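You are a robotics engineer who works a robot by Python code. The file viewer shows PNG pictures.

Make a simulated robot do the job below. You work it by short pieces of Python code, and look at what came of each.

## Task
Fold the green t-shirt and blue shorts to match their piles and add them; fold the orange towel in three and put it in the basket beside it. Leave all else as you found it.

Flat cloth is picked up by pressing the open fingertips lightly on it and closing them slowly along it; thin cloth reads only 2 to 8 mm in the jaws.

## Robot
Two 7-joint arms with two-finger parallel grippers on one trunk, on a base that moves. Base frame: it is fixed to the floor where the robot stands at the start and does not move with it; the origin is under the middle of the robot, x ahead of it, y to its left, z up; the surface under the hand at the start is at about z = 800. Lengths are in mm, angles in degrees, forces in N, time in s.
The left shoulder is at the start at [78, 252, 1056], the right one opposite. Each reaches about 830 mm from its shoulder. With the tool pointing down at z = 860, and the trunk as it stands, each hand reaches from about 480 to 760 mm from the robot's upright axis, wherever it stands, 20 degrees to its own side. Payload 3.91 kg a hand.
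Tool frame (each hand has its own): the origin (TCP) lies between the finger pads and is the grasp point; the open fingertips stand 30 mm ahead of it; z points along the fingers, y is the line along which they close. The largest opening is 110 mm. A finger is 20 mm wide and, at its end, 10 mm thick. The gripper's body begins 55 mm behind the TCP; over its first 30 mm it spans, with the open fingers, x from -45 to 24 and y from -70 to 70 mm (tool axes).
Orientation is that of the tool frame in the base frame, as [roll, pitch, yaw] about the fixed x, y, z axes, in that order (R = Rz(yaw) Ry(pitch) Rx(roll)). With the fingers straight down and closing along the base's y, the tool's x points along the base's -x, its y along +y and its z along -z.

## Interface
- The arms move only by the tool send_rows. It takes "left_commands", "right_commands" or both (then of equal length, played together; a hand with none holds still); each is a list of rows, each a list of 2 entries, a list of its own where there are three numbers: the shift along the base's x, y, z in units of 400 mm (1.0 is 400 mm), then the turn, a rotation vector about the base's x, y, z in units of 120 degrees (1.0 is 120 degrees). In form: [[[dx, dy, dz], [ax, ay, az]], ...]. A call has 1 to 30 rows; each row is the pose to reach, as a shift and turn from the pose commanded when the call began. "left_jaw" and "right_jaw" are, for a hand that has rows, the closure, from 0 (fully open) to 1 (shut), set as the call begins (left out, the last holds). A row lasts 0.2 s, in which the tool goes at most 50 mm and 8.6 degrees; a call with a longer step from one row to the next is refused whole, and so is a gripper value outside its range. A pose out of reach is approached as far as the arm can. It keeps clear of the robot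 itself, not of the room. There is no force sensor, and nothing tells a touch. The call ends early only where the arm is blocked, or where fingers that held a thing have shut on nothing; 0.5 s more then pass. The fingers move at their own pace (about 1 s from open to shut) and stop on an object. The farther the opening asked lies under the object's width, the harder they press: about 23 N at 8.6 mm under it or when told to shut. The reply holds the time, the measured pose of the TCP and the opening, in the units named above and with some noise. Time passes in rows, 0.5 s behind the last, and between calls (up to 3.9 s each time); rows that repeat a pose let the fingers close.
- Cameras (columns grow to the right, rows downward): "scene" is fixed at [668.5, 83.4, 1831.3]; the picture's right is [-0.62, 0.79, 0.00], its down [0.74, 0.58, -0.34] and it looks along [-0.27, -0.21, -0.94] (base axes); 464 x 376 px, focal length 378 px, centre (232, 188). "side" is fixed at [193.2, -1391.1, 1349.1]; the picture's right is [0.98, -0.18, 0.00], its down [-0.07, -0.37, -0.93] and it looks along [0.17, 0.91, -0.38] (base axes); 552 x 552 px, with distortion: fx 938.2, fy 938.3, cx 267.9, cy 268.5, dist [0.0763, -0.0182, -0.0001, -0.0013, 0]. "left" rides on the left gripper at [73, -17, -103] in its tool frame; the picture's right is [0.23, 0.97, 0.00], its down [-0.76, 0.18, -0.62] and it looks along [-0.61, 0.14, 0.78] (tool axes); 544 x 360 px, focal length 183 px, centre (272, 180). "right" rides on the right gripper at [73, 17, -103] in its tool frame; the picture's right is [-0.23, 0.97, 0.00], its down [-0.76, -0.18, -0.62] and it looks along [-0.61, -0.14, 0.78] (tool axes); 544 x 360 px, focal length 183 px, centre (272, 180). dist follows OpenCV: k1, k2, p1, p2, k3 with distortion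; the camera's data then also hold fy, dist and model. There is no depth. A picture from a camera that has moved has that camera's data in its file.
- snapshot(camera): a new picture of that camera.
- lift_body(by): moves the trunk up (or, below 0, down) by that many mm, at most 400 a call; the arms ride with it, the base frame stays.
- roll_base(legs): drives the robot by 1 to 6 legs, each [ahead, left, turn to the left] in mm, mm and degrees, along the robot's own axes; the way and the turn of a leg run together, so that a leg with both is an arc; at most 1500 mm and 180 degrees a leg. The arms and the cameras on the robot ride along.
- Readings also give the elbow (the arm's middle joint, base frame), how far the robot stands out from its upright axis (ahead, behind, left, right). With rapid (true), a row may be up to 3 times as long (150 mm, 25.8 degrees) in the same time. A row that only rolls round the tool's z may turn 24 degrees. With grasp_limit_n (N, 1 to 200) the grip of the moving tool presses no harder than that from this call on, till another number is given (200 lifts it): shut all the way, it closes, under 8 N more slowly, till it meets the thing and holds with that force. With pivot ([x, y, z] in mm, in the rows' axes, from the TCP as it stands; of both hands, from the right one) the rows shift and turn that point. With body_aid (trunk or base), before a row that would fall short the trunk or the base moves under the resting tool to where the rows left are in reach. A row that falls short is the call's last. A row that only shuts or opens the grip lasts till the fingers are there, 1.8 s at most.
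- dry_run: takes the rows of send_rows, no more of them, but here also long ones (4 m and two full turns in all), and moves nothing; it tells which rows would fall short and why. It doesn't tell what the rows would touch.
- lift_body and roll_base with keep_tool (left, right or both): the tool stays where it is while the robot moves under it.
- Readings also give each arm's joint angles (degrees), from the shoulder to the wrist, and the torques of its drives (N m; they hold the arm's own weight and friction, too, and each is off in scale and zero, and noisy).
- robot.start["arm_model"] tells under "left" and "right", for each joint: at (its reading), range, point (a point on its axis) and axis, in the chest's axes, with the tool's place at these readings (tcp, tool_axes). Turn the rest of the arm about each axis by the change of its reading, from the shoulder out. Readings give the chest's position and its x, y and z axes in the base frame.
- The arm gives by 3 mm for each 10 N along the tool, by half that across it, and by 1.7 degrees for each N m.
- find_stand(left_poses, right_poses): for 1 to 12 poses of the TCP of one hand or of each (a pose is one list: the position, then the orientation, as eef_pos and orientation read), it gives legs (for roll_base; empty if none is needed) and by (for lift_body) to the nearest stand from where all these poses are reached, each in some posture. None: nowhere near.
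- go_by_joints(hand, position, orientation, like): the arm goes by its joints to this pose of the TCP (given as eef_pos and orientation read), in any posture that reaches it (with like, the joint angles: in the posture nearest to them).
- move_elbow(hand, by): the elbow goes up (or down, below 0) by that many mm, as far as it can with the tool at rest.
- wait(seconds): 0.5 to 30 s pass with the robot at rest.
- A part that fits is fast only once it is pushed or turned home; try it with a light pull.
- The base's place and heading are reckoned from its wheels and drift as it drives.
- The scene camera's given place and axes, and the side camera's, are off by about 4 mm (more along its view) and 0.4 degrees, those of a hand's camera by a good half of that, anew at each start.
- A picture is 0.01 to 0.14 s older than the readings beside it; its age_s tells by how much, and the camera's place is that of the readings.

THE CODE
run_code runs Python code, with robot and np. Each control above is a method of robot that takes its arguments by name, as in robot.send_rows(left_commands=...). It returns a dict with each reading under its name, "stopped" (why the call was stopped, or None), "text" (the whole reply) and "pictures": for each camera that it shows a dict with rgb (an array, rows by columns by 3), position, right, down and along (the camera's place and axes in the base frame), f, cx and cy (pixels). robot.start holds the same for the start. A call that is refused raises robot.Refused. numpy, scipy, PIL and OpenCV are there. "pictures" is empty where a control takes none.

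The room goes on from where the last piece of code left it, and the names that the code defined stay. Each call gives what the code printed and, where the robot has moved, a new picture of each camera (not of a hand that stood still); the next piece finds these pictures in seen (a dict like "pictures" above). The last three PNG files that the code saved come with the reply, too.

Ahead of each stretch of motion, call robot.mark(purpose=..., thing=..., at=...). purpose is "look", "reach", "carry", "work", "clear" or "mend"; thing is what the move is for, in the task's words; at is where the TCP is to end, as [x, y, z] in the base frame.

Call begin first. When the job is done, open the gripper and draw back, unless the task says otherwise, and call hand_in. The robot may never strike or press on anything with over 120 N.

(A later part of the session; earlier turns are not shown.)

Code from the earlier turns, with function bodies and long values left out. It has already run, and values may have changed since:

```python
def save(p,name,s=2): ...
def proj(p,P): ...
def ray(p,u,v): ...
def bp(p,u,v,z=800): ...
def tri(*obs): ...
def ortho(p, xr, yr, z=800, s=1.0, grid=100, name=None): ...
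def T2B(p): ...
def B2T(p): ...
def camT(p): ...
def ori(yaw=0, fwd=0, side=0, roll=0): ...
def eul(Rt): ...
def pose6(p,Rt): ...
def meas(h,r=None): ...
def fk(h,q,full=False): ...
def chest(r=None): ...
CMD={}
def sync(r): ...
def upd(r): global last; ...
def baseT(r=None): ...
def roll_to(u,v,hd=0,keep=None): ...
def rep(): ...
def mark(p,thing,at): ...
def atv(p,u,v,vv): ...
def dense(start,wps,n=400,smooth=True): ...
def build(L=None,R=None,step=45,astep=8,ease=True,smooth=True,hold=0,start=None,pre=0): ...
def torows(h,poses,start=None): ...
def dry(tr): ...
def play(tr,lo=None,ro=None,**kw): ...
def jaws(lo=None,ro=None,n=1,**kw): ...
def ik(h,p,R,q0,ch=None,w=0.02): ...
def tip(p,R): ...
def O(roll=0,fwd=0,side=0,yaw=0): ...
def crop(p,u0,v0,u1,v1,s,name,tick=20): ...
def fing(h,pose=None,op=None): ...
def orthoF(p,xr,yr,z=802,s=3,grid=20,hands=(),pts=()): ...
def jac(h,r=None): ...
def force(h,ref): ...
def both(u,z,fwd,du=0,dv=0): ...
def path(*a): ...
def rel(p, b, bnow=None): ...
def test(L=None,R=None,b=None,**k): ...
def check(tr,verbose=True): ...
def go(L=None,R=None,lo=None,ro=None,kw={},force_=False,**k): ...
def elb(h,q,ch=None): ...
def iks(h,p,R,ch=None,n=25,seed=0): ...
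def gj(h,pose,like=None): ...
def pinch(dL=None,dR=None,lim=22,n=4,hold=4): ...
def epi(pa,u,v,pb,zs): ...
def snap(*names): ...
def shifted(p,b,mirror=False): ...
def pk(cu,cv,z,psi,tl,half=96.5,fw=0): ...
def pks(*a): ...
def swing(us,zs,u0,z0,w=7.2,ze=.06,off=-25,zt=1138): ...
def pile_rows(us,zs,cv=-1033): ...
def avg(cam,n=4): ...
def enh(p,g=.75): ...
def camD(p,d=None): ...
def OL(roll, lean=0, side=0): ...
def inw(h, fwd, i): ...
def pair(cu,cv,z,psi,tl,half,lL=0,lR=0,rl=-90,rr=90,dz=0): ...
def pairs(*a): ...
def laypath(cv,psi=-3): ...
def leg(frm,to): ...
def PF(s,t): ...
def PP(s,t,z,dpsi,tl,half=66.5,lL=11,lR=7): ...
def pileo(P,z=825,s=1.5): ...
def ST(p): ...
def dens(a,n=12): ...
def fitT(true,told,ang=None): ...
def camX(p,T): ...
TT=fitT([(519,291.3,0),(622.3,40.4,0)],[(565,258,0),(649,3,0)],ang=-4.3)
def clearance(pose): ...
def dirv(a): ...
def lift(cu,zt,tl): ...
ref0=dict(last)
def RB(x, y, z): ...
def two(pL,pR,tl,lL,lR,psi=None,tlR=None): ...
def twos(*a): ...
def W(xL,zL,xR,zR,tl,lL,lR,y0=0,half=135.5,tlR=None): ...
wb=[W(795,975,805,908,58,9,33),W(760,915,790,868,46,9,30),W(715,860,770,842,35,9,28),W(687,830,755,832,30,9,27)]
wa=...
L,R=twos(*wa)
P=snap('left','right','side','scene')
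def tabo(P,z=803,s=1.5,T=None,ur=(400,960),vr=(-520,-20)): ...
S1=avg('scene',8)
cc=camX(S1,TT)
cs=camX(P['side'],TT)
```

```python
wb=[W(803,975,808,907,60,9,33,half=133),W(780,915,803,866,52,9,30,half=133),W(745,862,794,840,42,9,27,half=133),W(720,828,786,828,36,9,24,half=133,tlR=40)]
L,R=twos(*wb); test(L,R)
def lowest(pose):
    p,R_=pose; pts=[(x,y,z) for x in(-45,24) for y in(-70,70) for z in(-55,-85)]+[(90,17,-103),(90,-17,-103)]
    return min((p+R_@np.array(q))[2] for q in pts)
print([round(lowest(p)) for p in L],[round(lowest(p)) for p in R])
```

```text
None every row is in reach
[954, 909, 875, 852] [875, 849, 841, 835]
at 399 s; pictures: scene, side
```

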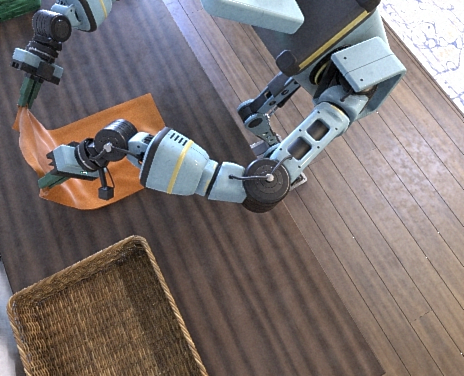

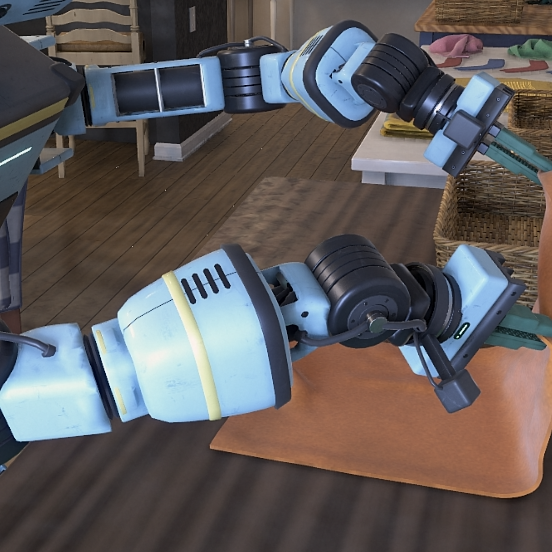

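```python
def XY(p):
    b=baseT(); a=np.radians(b[2]); d=np.asarray(p[:2])-b[:2]; return np.array([d@[np.cos(a),np.sin(a)],d@[-np.sin(a),np.cos(a)],p[2]]).round(1)
cl=camT(P['left']); cr=camT(P['right'])
print('left edge',[XY(bp(cl,*q,804)) for q in [(0,52),(40,53),(70,58)]])
print('right edge',[XY(bp(cr,*q,804)) for q in [(543,56),(510,38),(475,20)]])
print('left edge by right cam',[XY(bp(cr,*q,804)) for q in [(543,312),(500,290),(385,183)]],'right edge by left cam',[XY(bp(cl,*q,804)) for q in [(0,305),(85,245)]])
print('scene',[XY(bp(cc,*q,804)) for q in [(150,94),(100,111),(60,127),(128,195),(100,207)]])
print('corner C',XY(atv(cl,282,135,meas('left')[0][1]+12)))
```

```text
left edge [array([736.8, 133.9, 804. ]), array([760.6, 131. , 804. ]), array([780.8, 124.6, 804. ])]
right edge [array([ 730.6, -149.2,  804. ]), array([ 751.8, -149.3,  804. ]), array([ 776.6, -149. ,  804. ])]
left edge by right cam [array([466.2,  73.3, 804. ]), array([482.9, 114.7, 804. ]), array([710.7, 132.7, 804. ])] right edge by left cam [array([ 570.9, -152. ,  804. ]), array([ 672.6, -149.2,  804. ])]
scene [array([ 482.6, -144. ,  804. ]), array([ 645.5, -157.1,  804. ]), array([ 774.3, -159.3,  804. ]), array([669.4, 140.4, 804. ]), array([753.5, 138.1, 804. ])]
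corner C [ 798.5  151.9 1044.7]
at 399 s; pictures: none, as the robot has not moved
```

```python
wb=[W(803,975,808,907,60,9,33,y0=-5,half=133),W(780,915,803,866,52,9,30,y0=-10,half=133),W(745,862,794,840,42,9,27,y0=-13,half=133),W(720,828,786,828,36,9,24,y0=-13,half=133,tlR=40)]
L,R=twos(*wb)
mark('work','orange towel',RB(735,-13,852))
go(L,R,step=24,astep=5)
P=snap('left','right','side','scene')
save(tabo(P,z=812),'a.png',1); crop(enh(P['scene'],0.9),0,70,170,230,6,'c.png',tick=10); save(np.vstack([P['left']['rgb'],P['right']['rgb']]),'b.png',2)
```

```text
left at [ 727.5 -152.5  851.5] err [ 0.2 -0.7 -0.5] ang 0.4 open 4.6
right at [ 769.7 -438.7  848.7] err [ 0.1  0.4 -0.3] ang 0.4 open 5.3
at 402 s; pictures: scene, right, left, side, a.png, c.png, b.png
```

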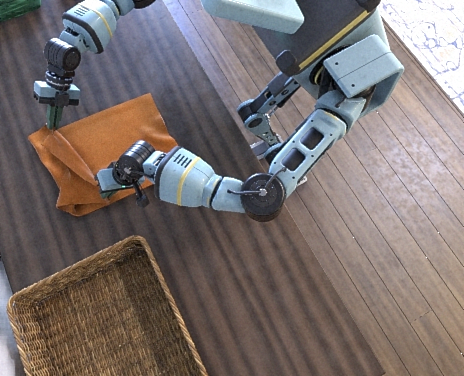

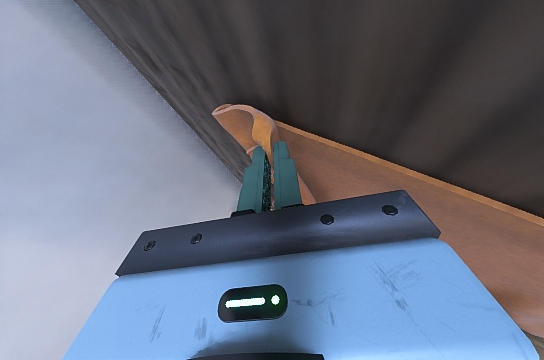

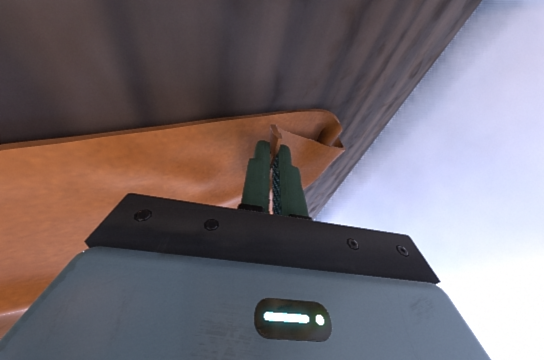

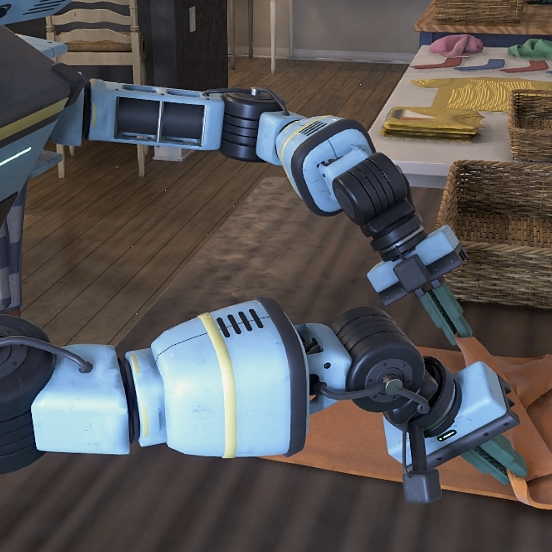

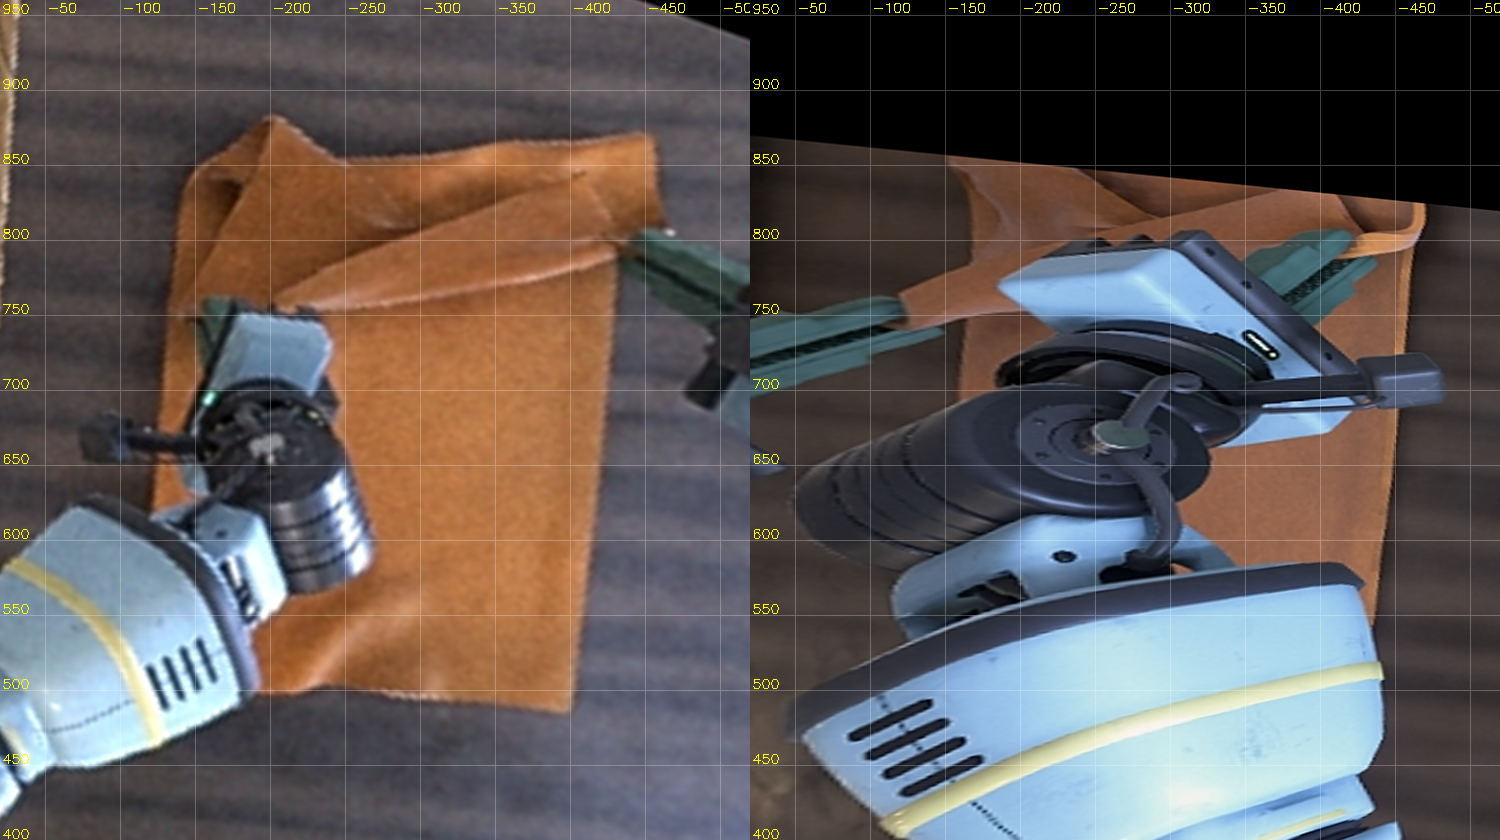

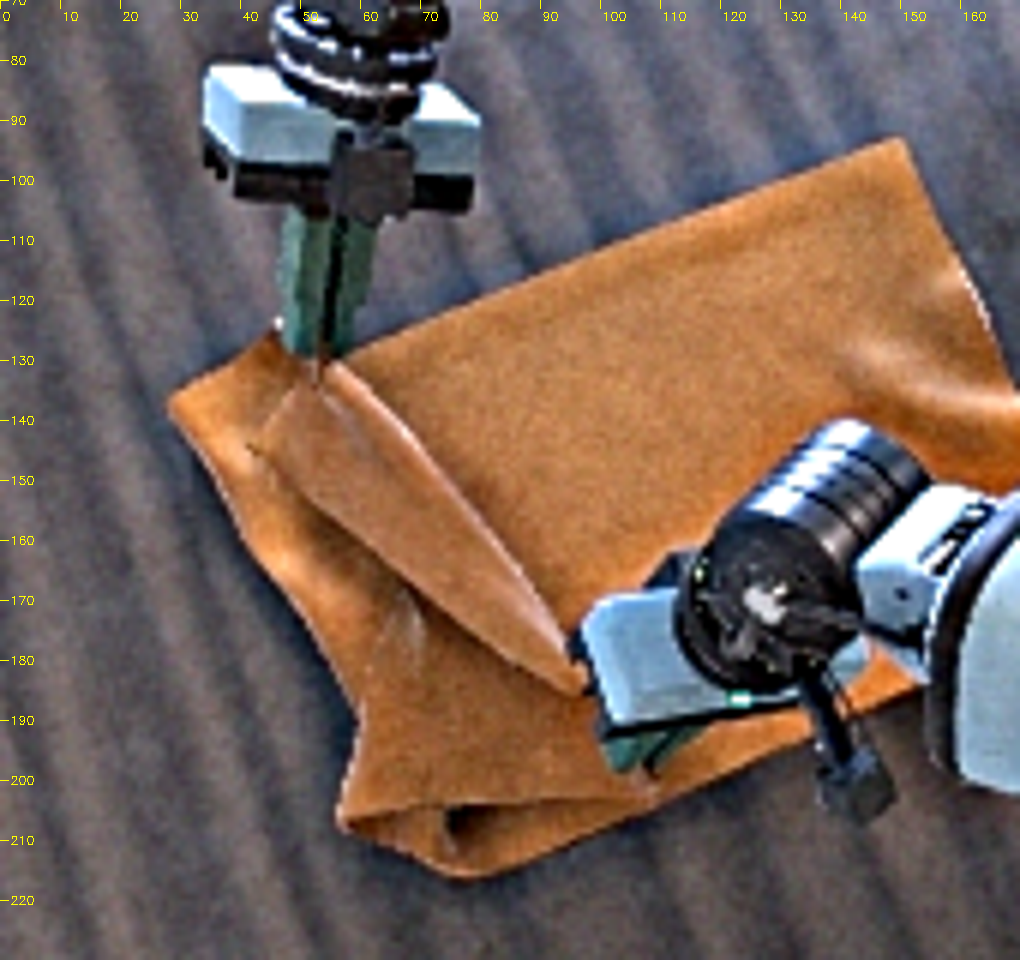

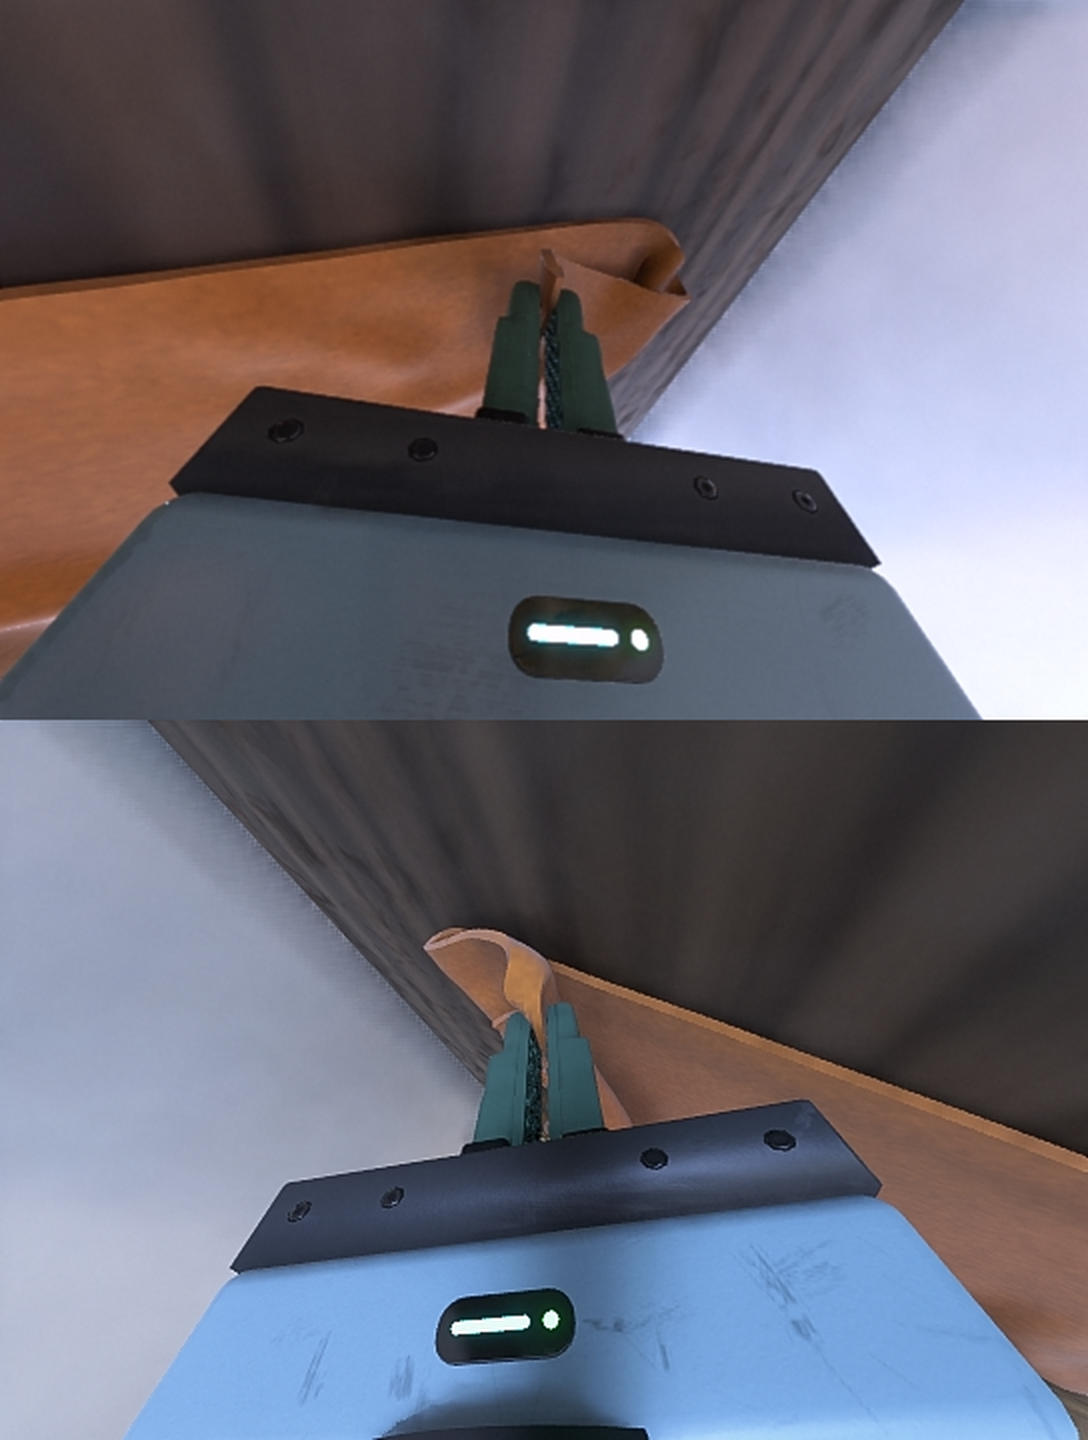

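```python
L,R=twos(W(690,830,772,830,32,9,24,y0=-11,half=132,tlR=38))
mark('work','orange towel',RB(712,-11,855))
go(L,R,step=14)
mark('clear','orange towel',RB(700,-200,930))
jaws(ro=36)
p,R_=CMD['right']
Rw=[(p-35*R_[:,2]+[0,-6,4],R_),two(RB(0,0,0),RB(715,-175,905),25,0,14)[1]]
go(None,Rw,step=25)
P=snap('left','right','side','scene')
save(tabo(P,z=812),'a.png',1); crop(enh(P['scene'],0.9),0,70,170,230,6,'c.png',tick=10); save(np.vstack([P['left']['rgb'],P['right']['rgb']]),'b.png',2)
```

```text
left at [ 698.7 -149.1  855.1] err [-0.4 -0.6 -0. ] ang 0.5 open 4.6
right at [ 756.4 -433.7  851.2] err [-0.3  1.3 -0.4] ang 0.3 open 5.4
right at [ 756.8 -435.4  850.8] err [ 0.1 -0.4 -0.8] ang 0.3 open 36.4
right at [ 701.8 -458.6  931.2] err [-0.4 -0.9 -0.2] ang 0.2 open 36.4
at 406 s; pictures: scene, right, left, side, a.png, c.png, b.png
```

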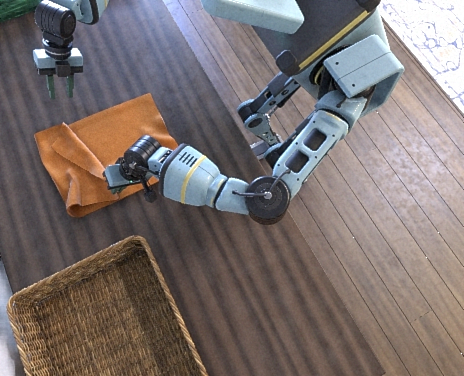

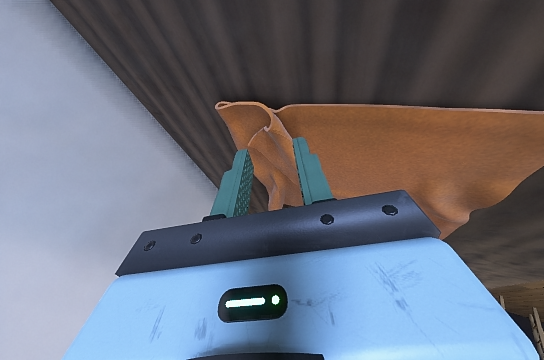

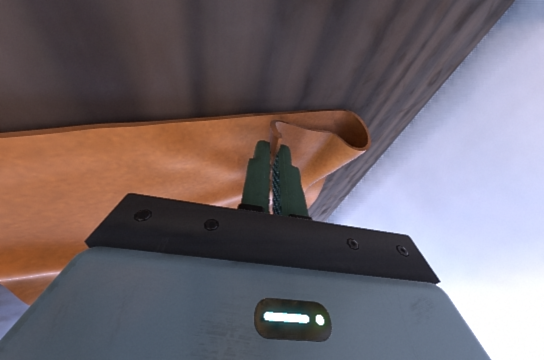

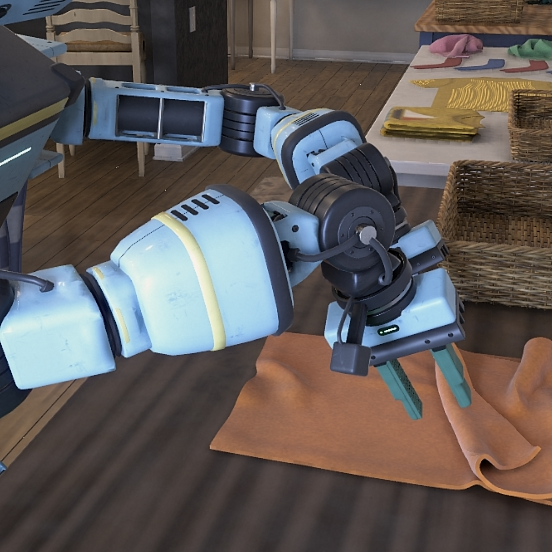

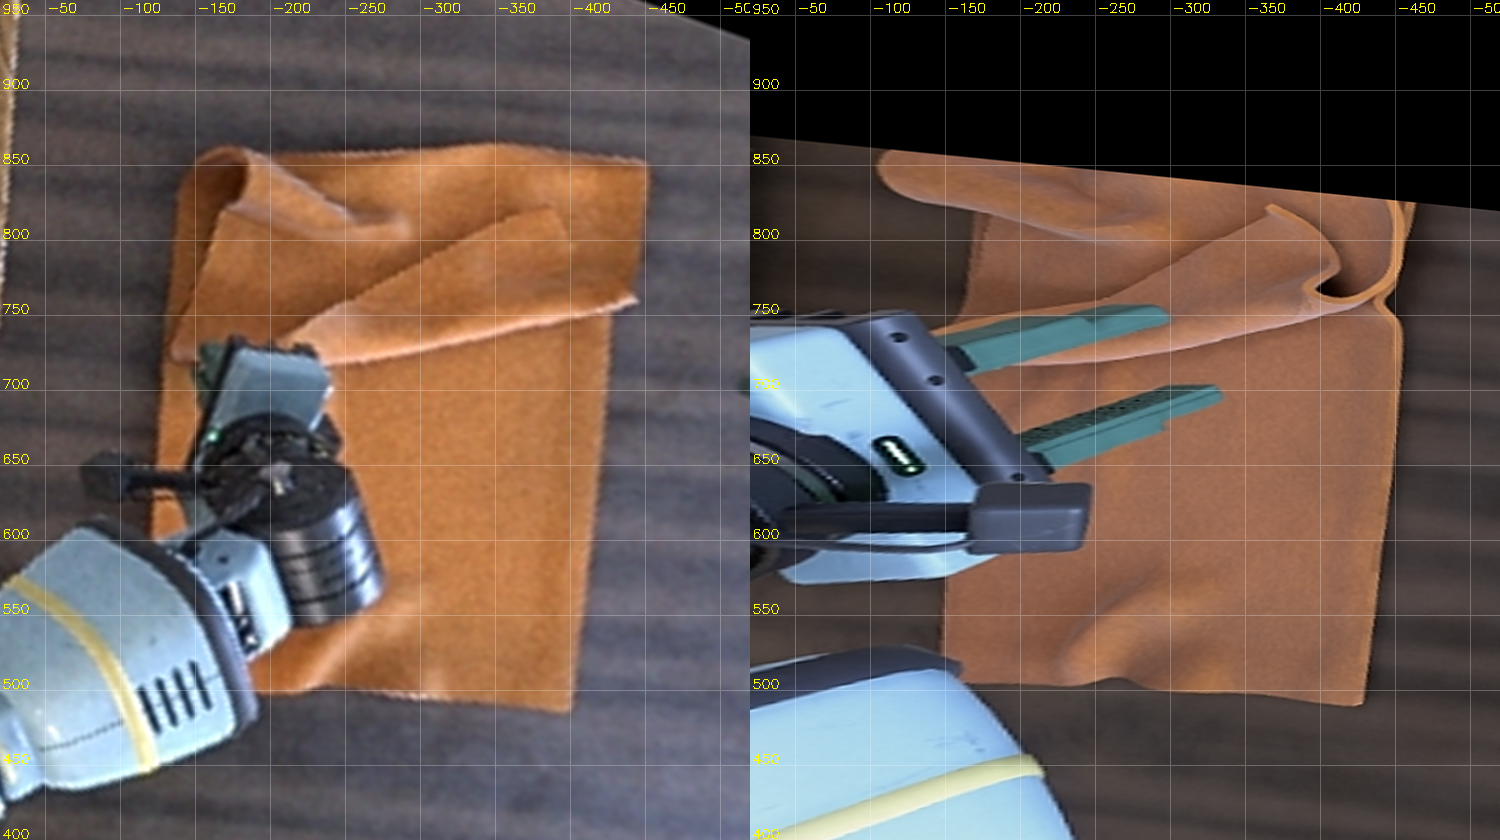

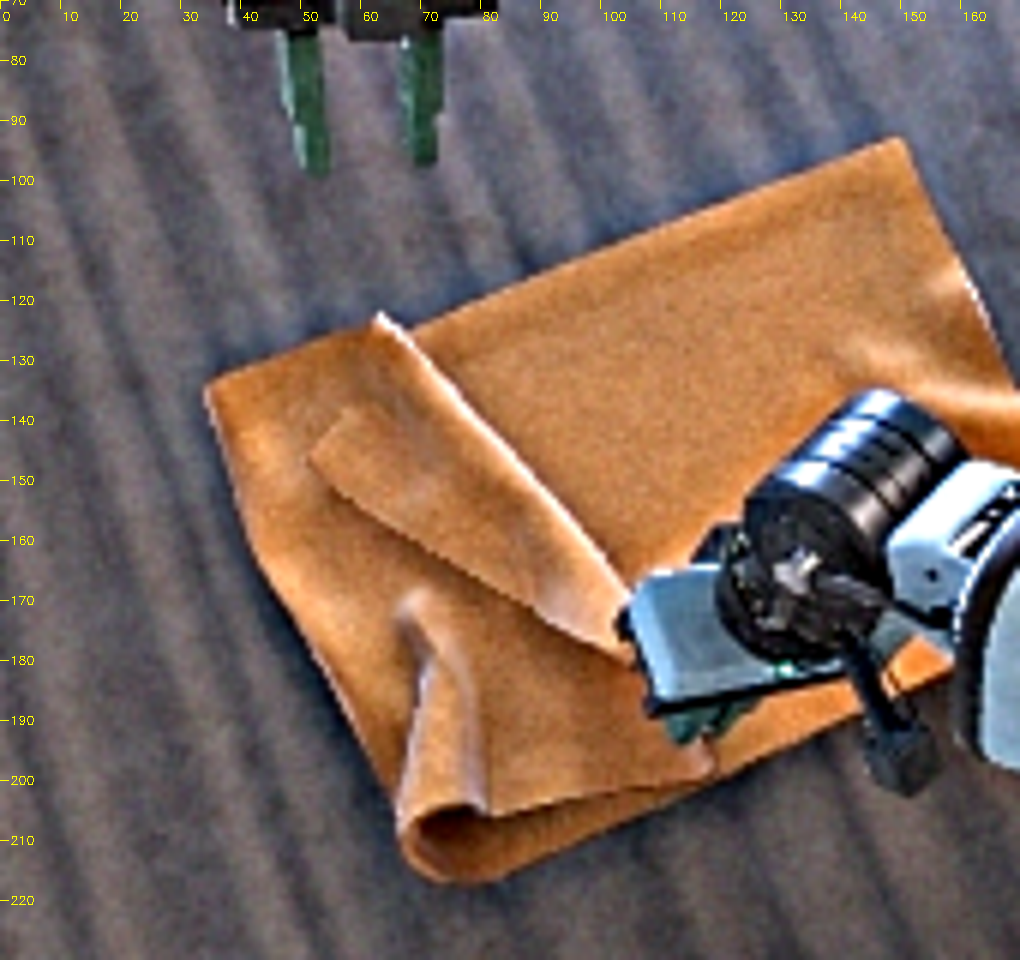

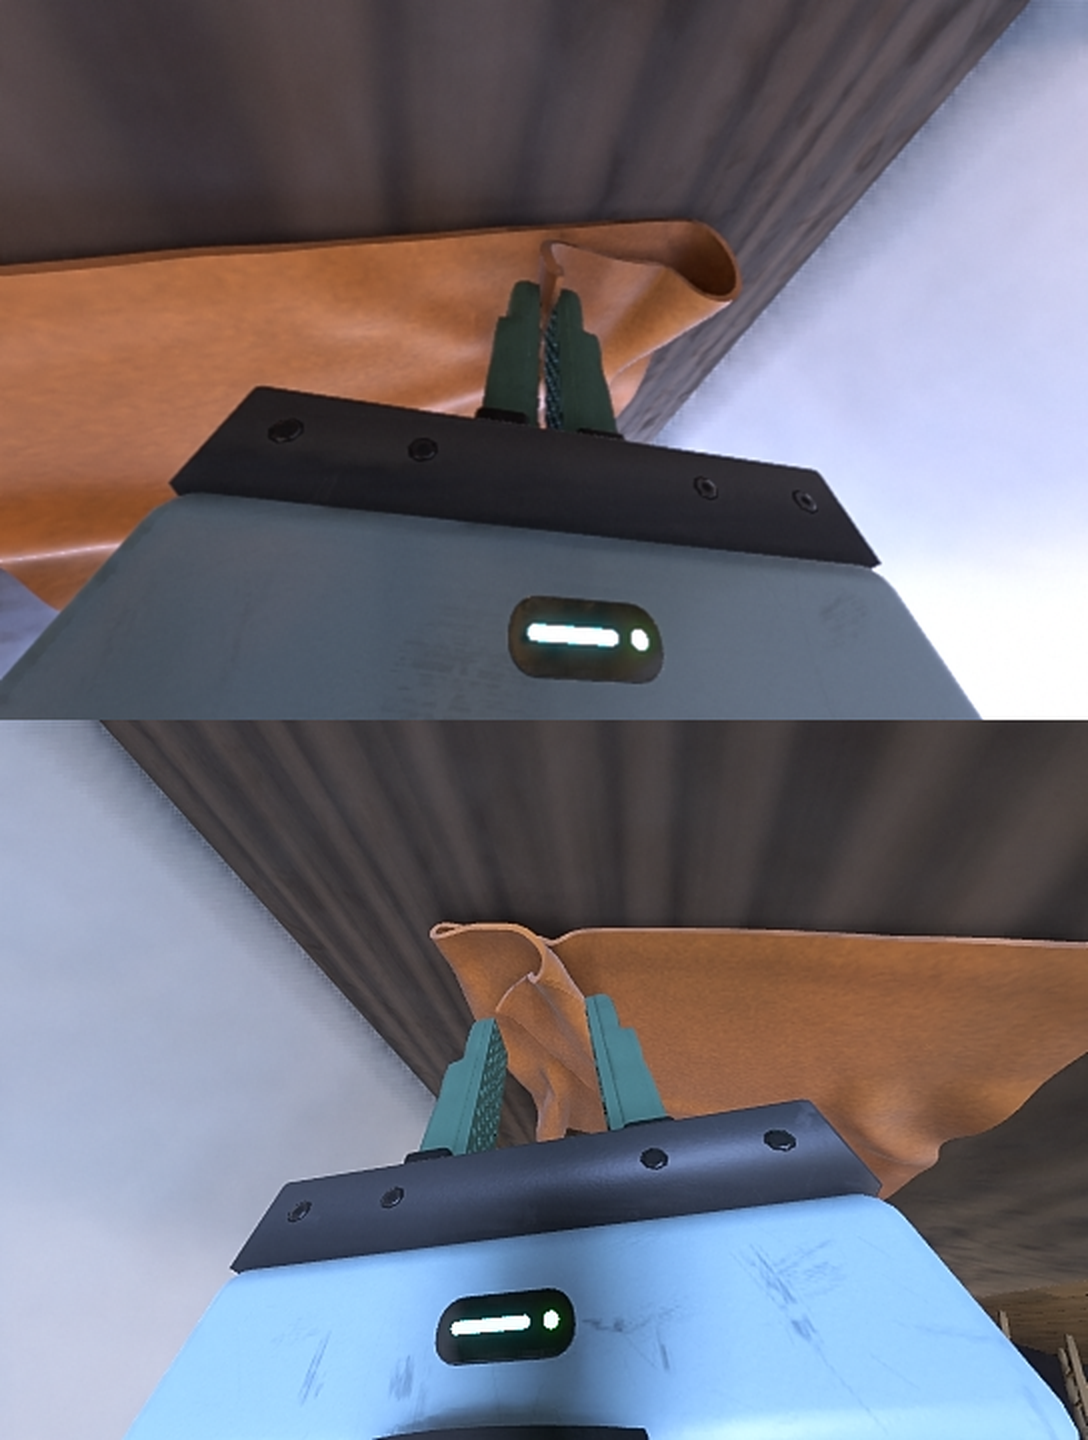

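```python
S1=avg('scene',8); S2=avg('side',6); PR=avg('right',4)
cc=camX(S1,TT); cs=camX(S2,TT); cr=camT(PR)
crop(enh(S2,0.9),440,380,552,520,8,'a.png',tick=10); crop(enh(PR,0.9),205,90,315,215,8,'b.png',tick=10)
print('B',tri((cc,51.5,146.5),(cs,538,447)))
p,R_=meas('right'); 
for q in fing('right'): print(q.mean(0).round(1),proj(cs,q.mean(0)),proj(cc,q.mean(0)))
```

```text
B (array([ 819.5, -380.3,  821.3]), [0.34444621138288084, 0.34444621138274045])
[ 735.6 -454.2  914.6] [461.3 394.7] [54.5 97.6]
[ 693.7 -450.6  895. ] [413.8 407. ] [71.6 95.8]
at 406 s; pictures: a.png, b.png
```

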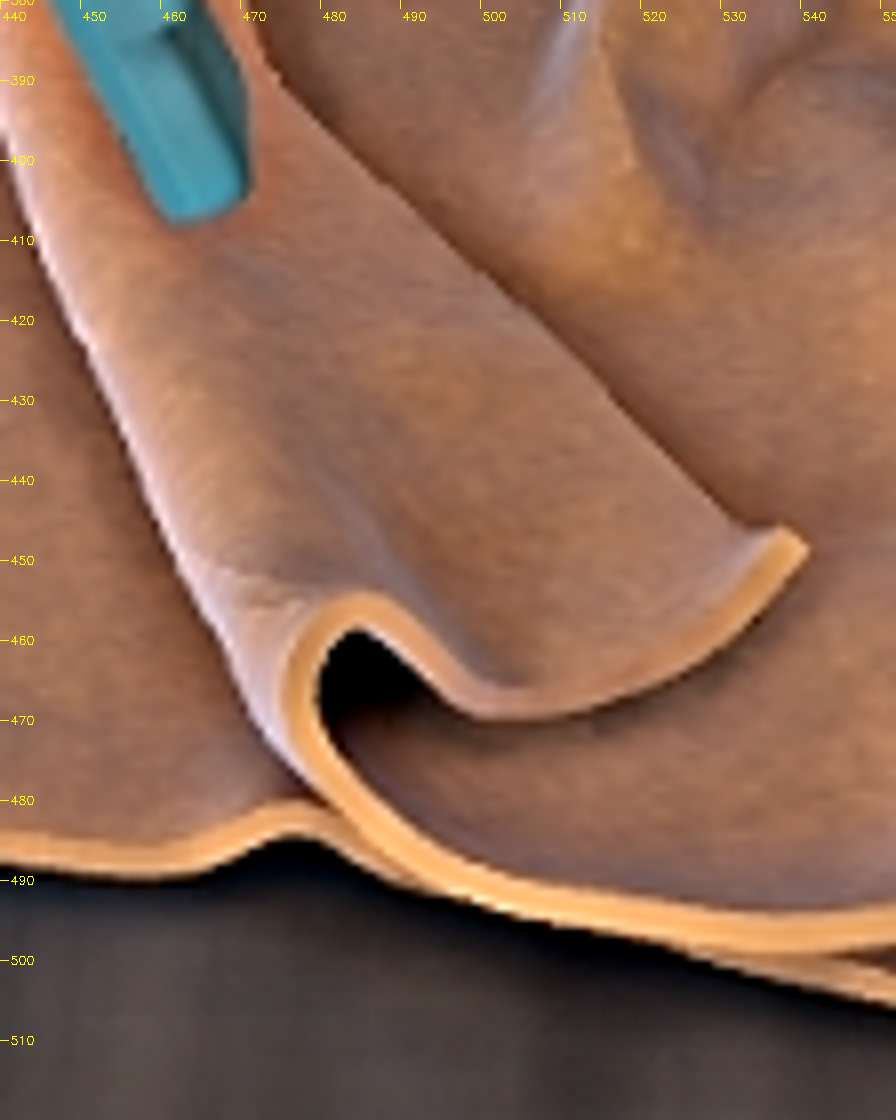

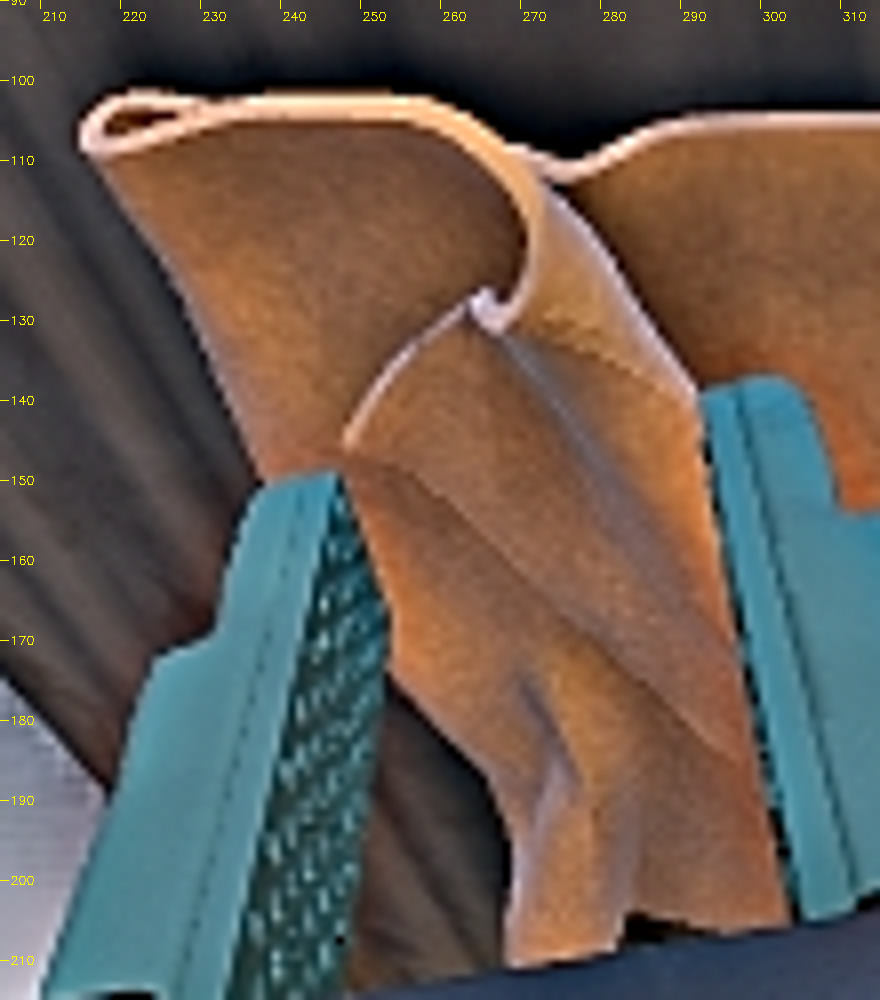

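```python
print('B right cam',[bp(cr,248,146,z).round(1) for z in (812,820,828)], tri((cr,248,146),(cc,51.5,146.5)))
PR0=PR
mark('reach','orange towel',(830,-465,930))
r=upd(robot.roll_base(legs=[[130,0,0]],keep_tool='left')); print(r['stopped'])
oldL=CMD['left']; sync(r); print(CMD['left'][0]-oldL[0]); rep()
P=snap('left','right','side','scene')
save(tabo(P,z=812),'a.png',1); save(np.vstack([P['left']['rgb'],P['right']['rgb']]),'b.png',2)
```

```text
B right cam [array([ 828.3, -364.3,  812. ]), array([ 820.4, -372.3,  820. ]), array([ 812.5, -380.2,  828. ])] (array([ 817.7, -376.9,  824.7]), [1.597488309849759, 1.5974883098498973])
None
[ 0.3 -0.7 -0. ]
left [ 699.4 -149.2  855.1] z [ 0.5 -0.2 -0.8] y [ 0.8 -0.1  0.5] open 4.6 q [114, 40, -89, 117, 53, -74, -11] elb [ 528.  188. 1023.]
right [ 831.8 -468.5  931.7] z [ 0.4  0.2 -0.9] y [-0.9  0.1 -0.4] open 36.4 q [118, 32, -75, 74, 77, -73, -52] elb [ 488. -661. 1045.]
t 409.1 base [ 143.4 -229.8   -4.4] chest [ 206. -233. 1073.] out [740.0, 310.0, 510.0, 480.0] trunk [-325.0, 189.0]
at 409 s; pictures: scene, right, side, a.png, b.png
```

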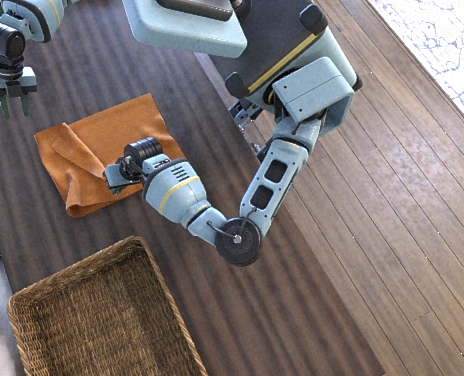

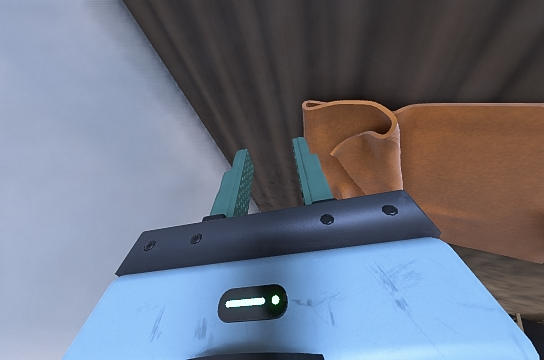

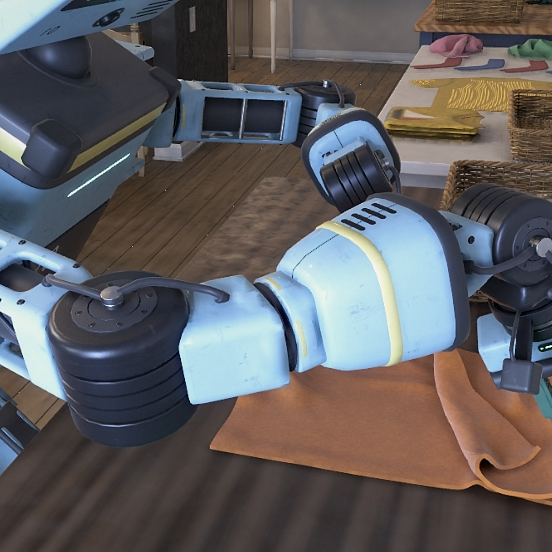

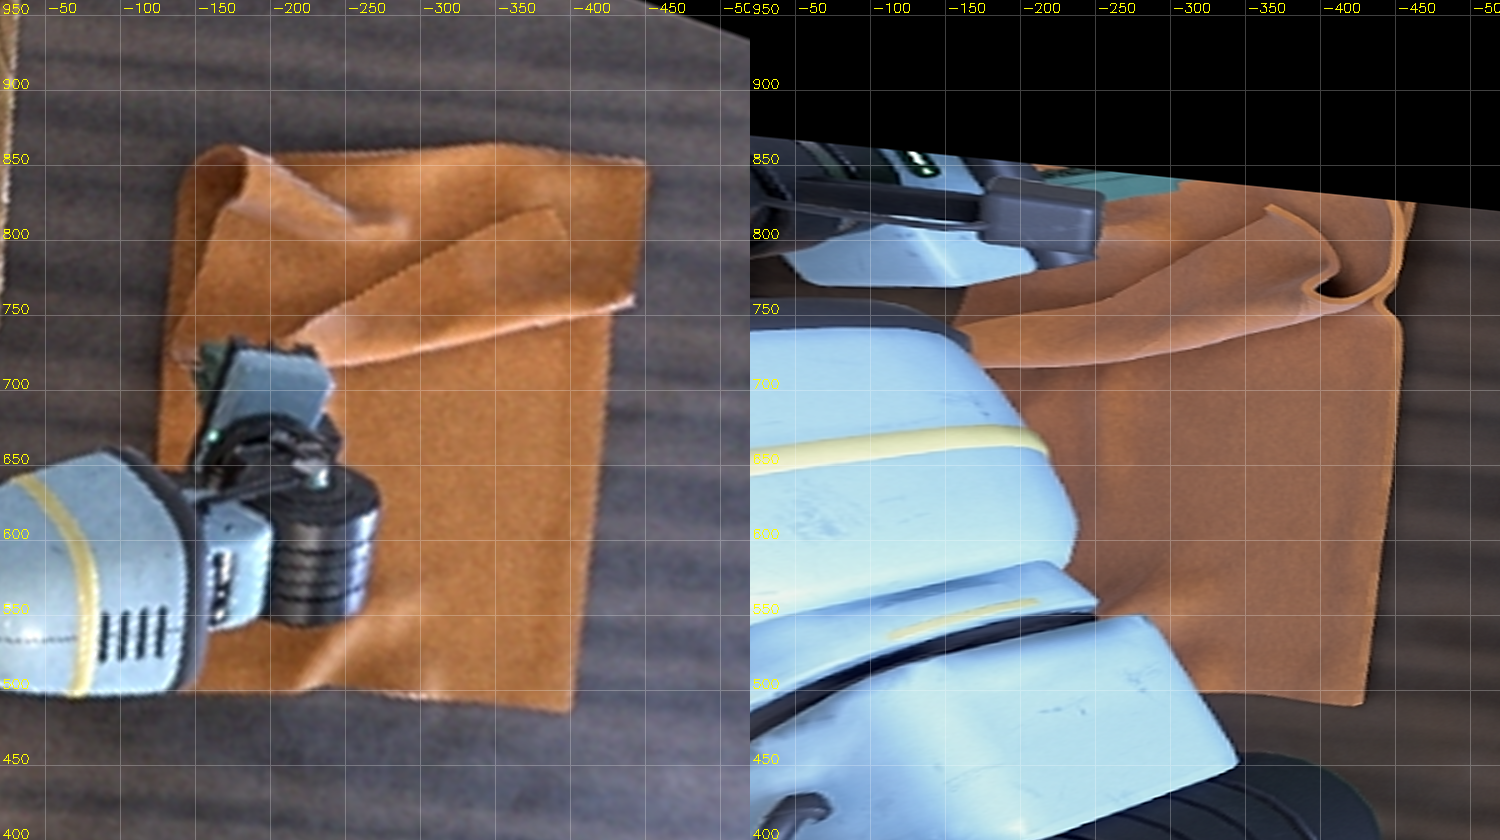

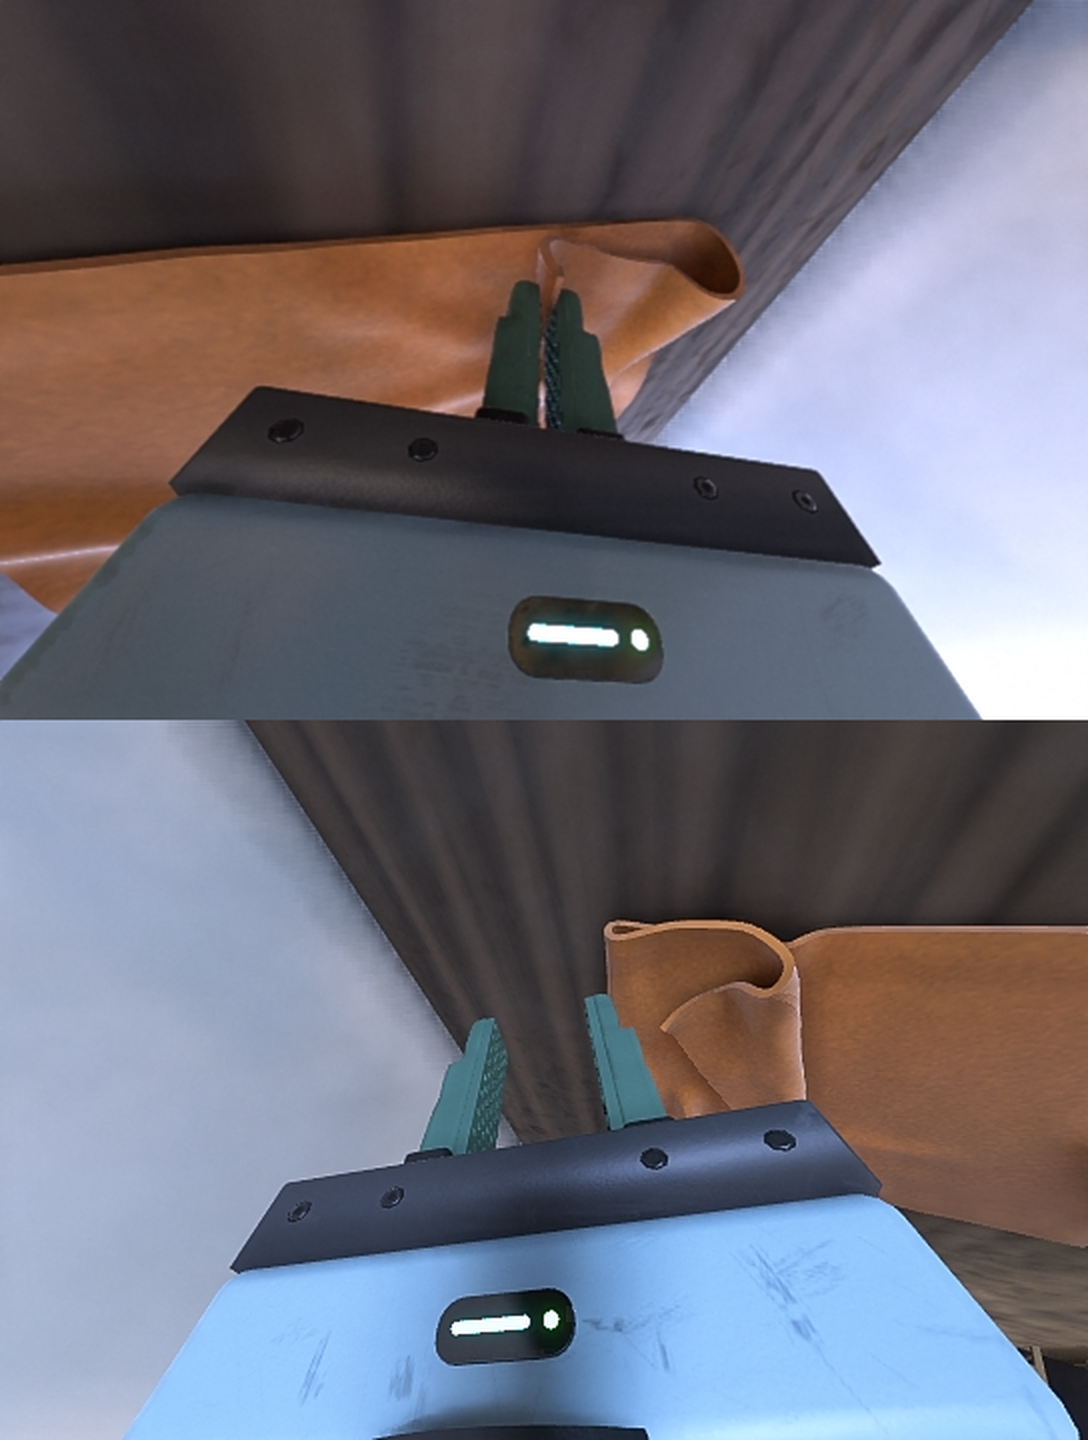

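```python
PR1=avg('right',4); c0=camT(PR0); c1=camT(PR1)
crop(enh(PR1,0.9),295,90,415,205,8,'b.png',tick=10)
print('B',tri((c0,248,146),(c1,331,154)))
print('fold right end',tri((c0,216,107),(c1,303,106)))
print('flap low pt',tri((c0,263,127.5),(c1,365,132)))
print('bottom edge',[bp(c1,*q,804).round(1) for q in [(430,104),(540,104)]],[bp(c0,*q,804).round(1) for q in [(300,105),(540,111)]])
for tl in (0,5,10):
    Rg=ori(18,tl,0,90); test(None,[tip([812,-375,860],Rg),tip([808,-364,813],Rg)])
```

```text
B (array([ 818.5, -374.6,  821.5]), [0.6056340069565772, 0.6056340069567138])
fold right end (array([ 848.7, -440.9,  811.5]), [1.021774411008868, 1.0217744110089917])
flap low pt (array([ 780.5, -406.7,  815.8]), [0.7984413430730424, 0.7984413430729274])
bottom edge [array([ 728.6, -431.2,  804. ]), array([ 659.4, -426.1,  804. ])] [array([ 724.9, -429.4,  804. ]), array([ 526.5, -410.2,  804. ])]
None every row is in reach
None every row is in reach
None every row is in reach
at 409 s; pictures: scene, side, b.png
```

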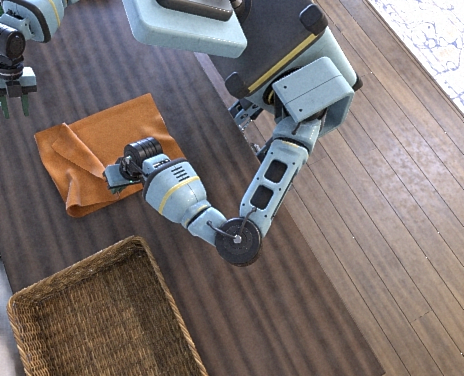

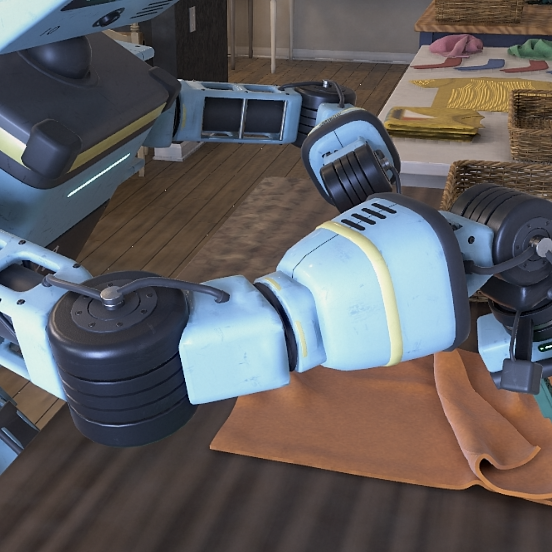

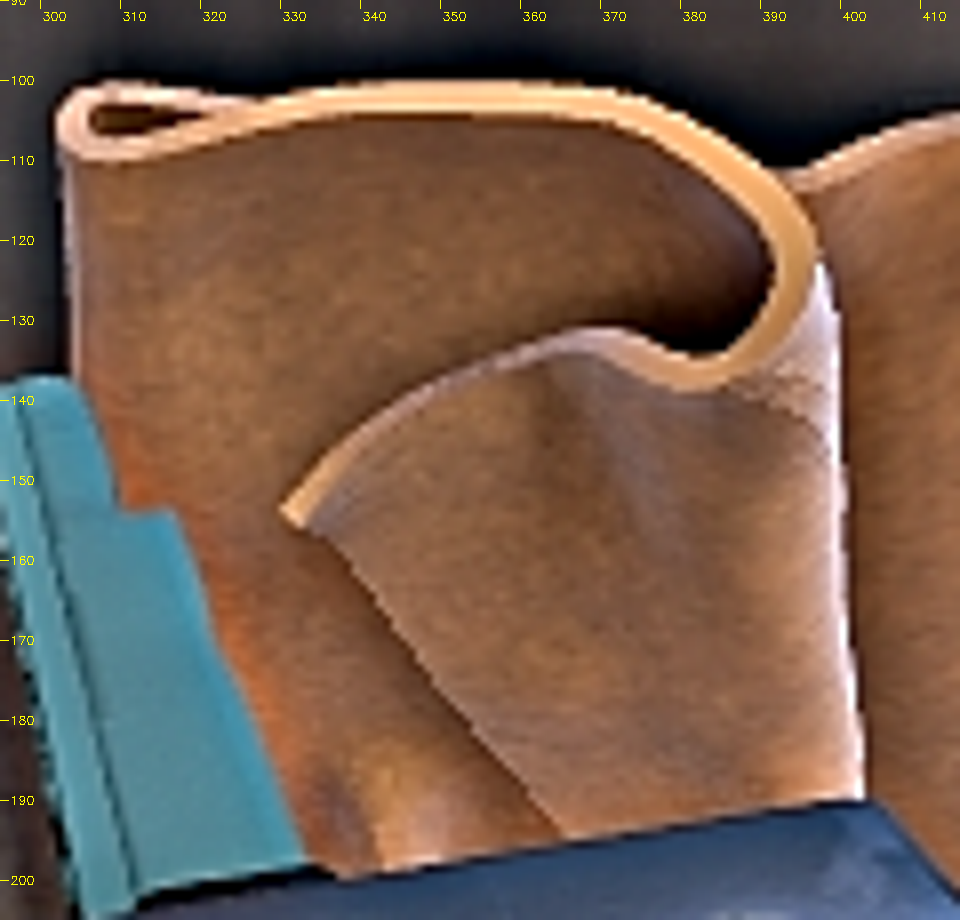

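```python
Rg=ori(23,4,0,90); g=np.array([802.5,-373,811.5])
mark('reach','orange towel',g+[0,0,30])
go(None,[tip(g+[6,-12,45],ori(18,7,2,90)),tip(g+[0,0,18],Rg),tip(g,Rg)],step=25,hold=1)
P=snap('right','side'); crop(enh(P['right'],0.9),180,60,400,220,5,'b.png',tick=10); crop(P['side'],430,380,552,520,7,'a.png',tick=10)
```

```text
right at [ 800.6 -373.1  843.1] err [-0.   0.7  1.7] ang 0.1 open 36.4
at 411 s; pictures: scene, right, side, b.png, a.png
```

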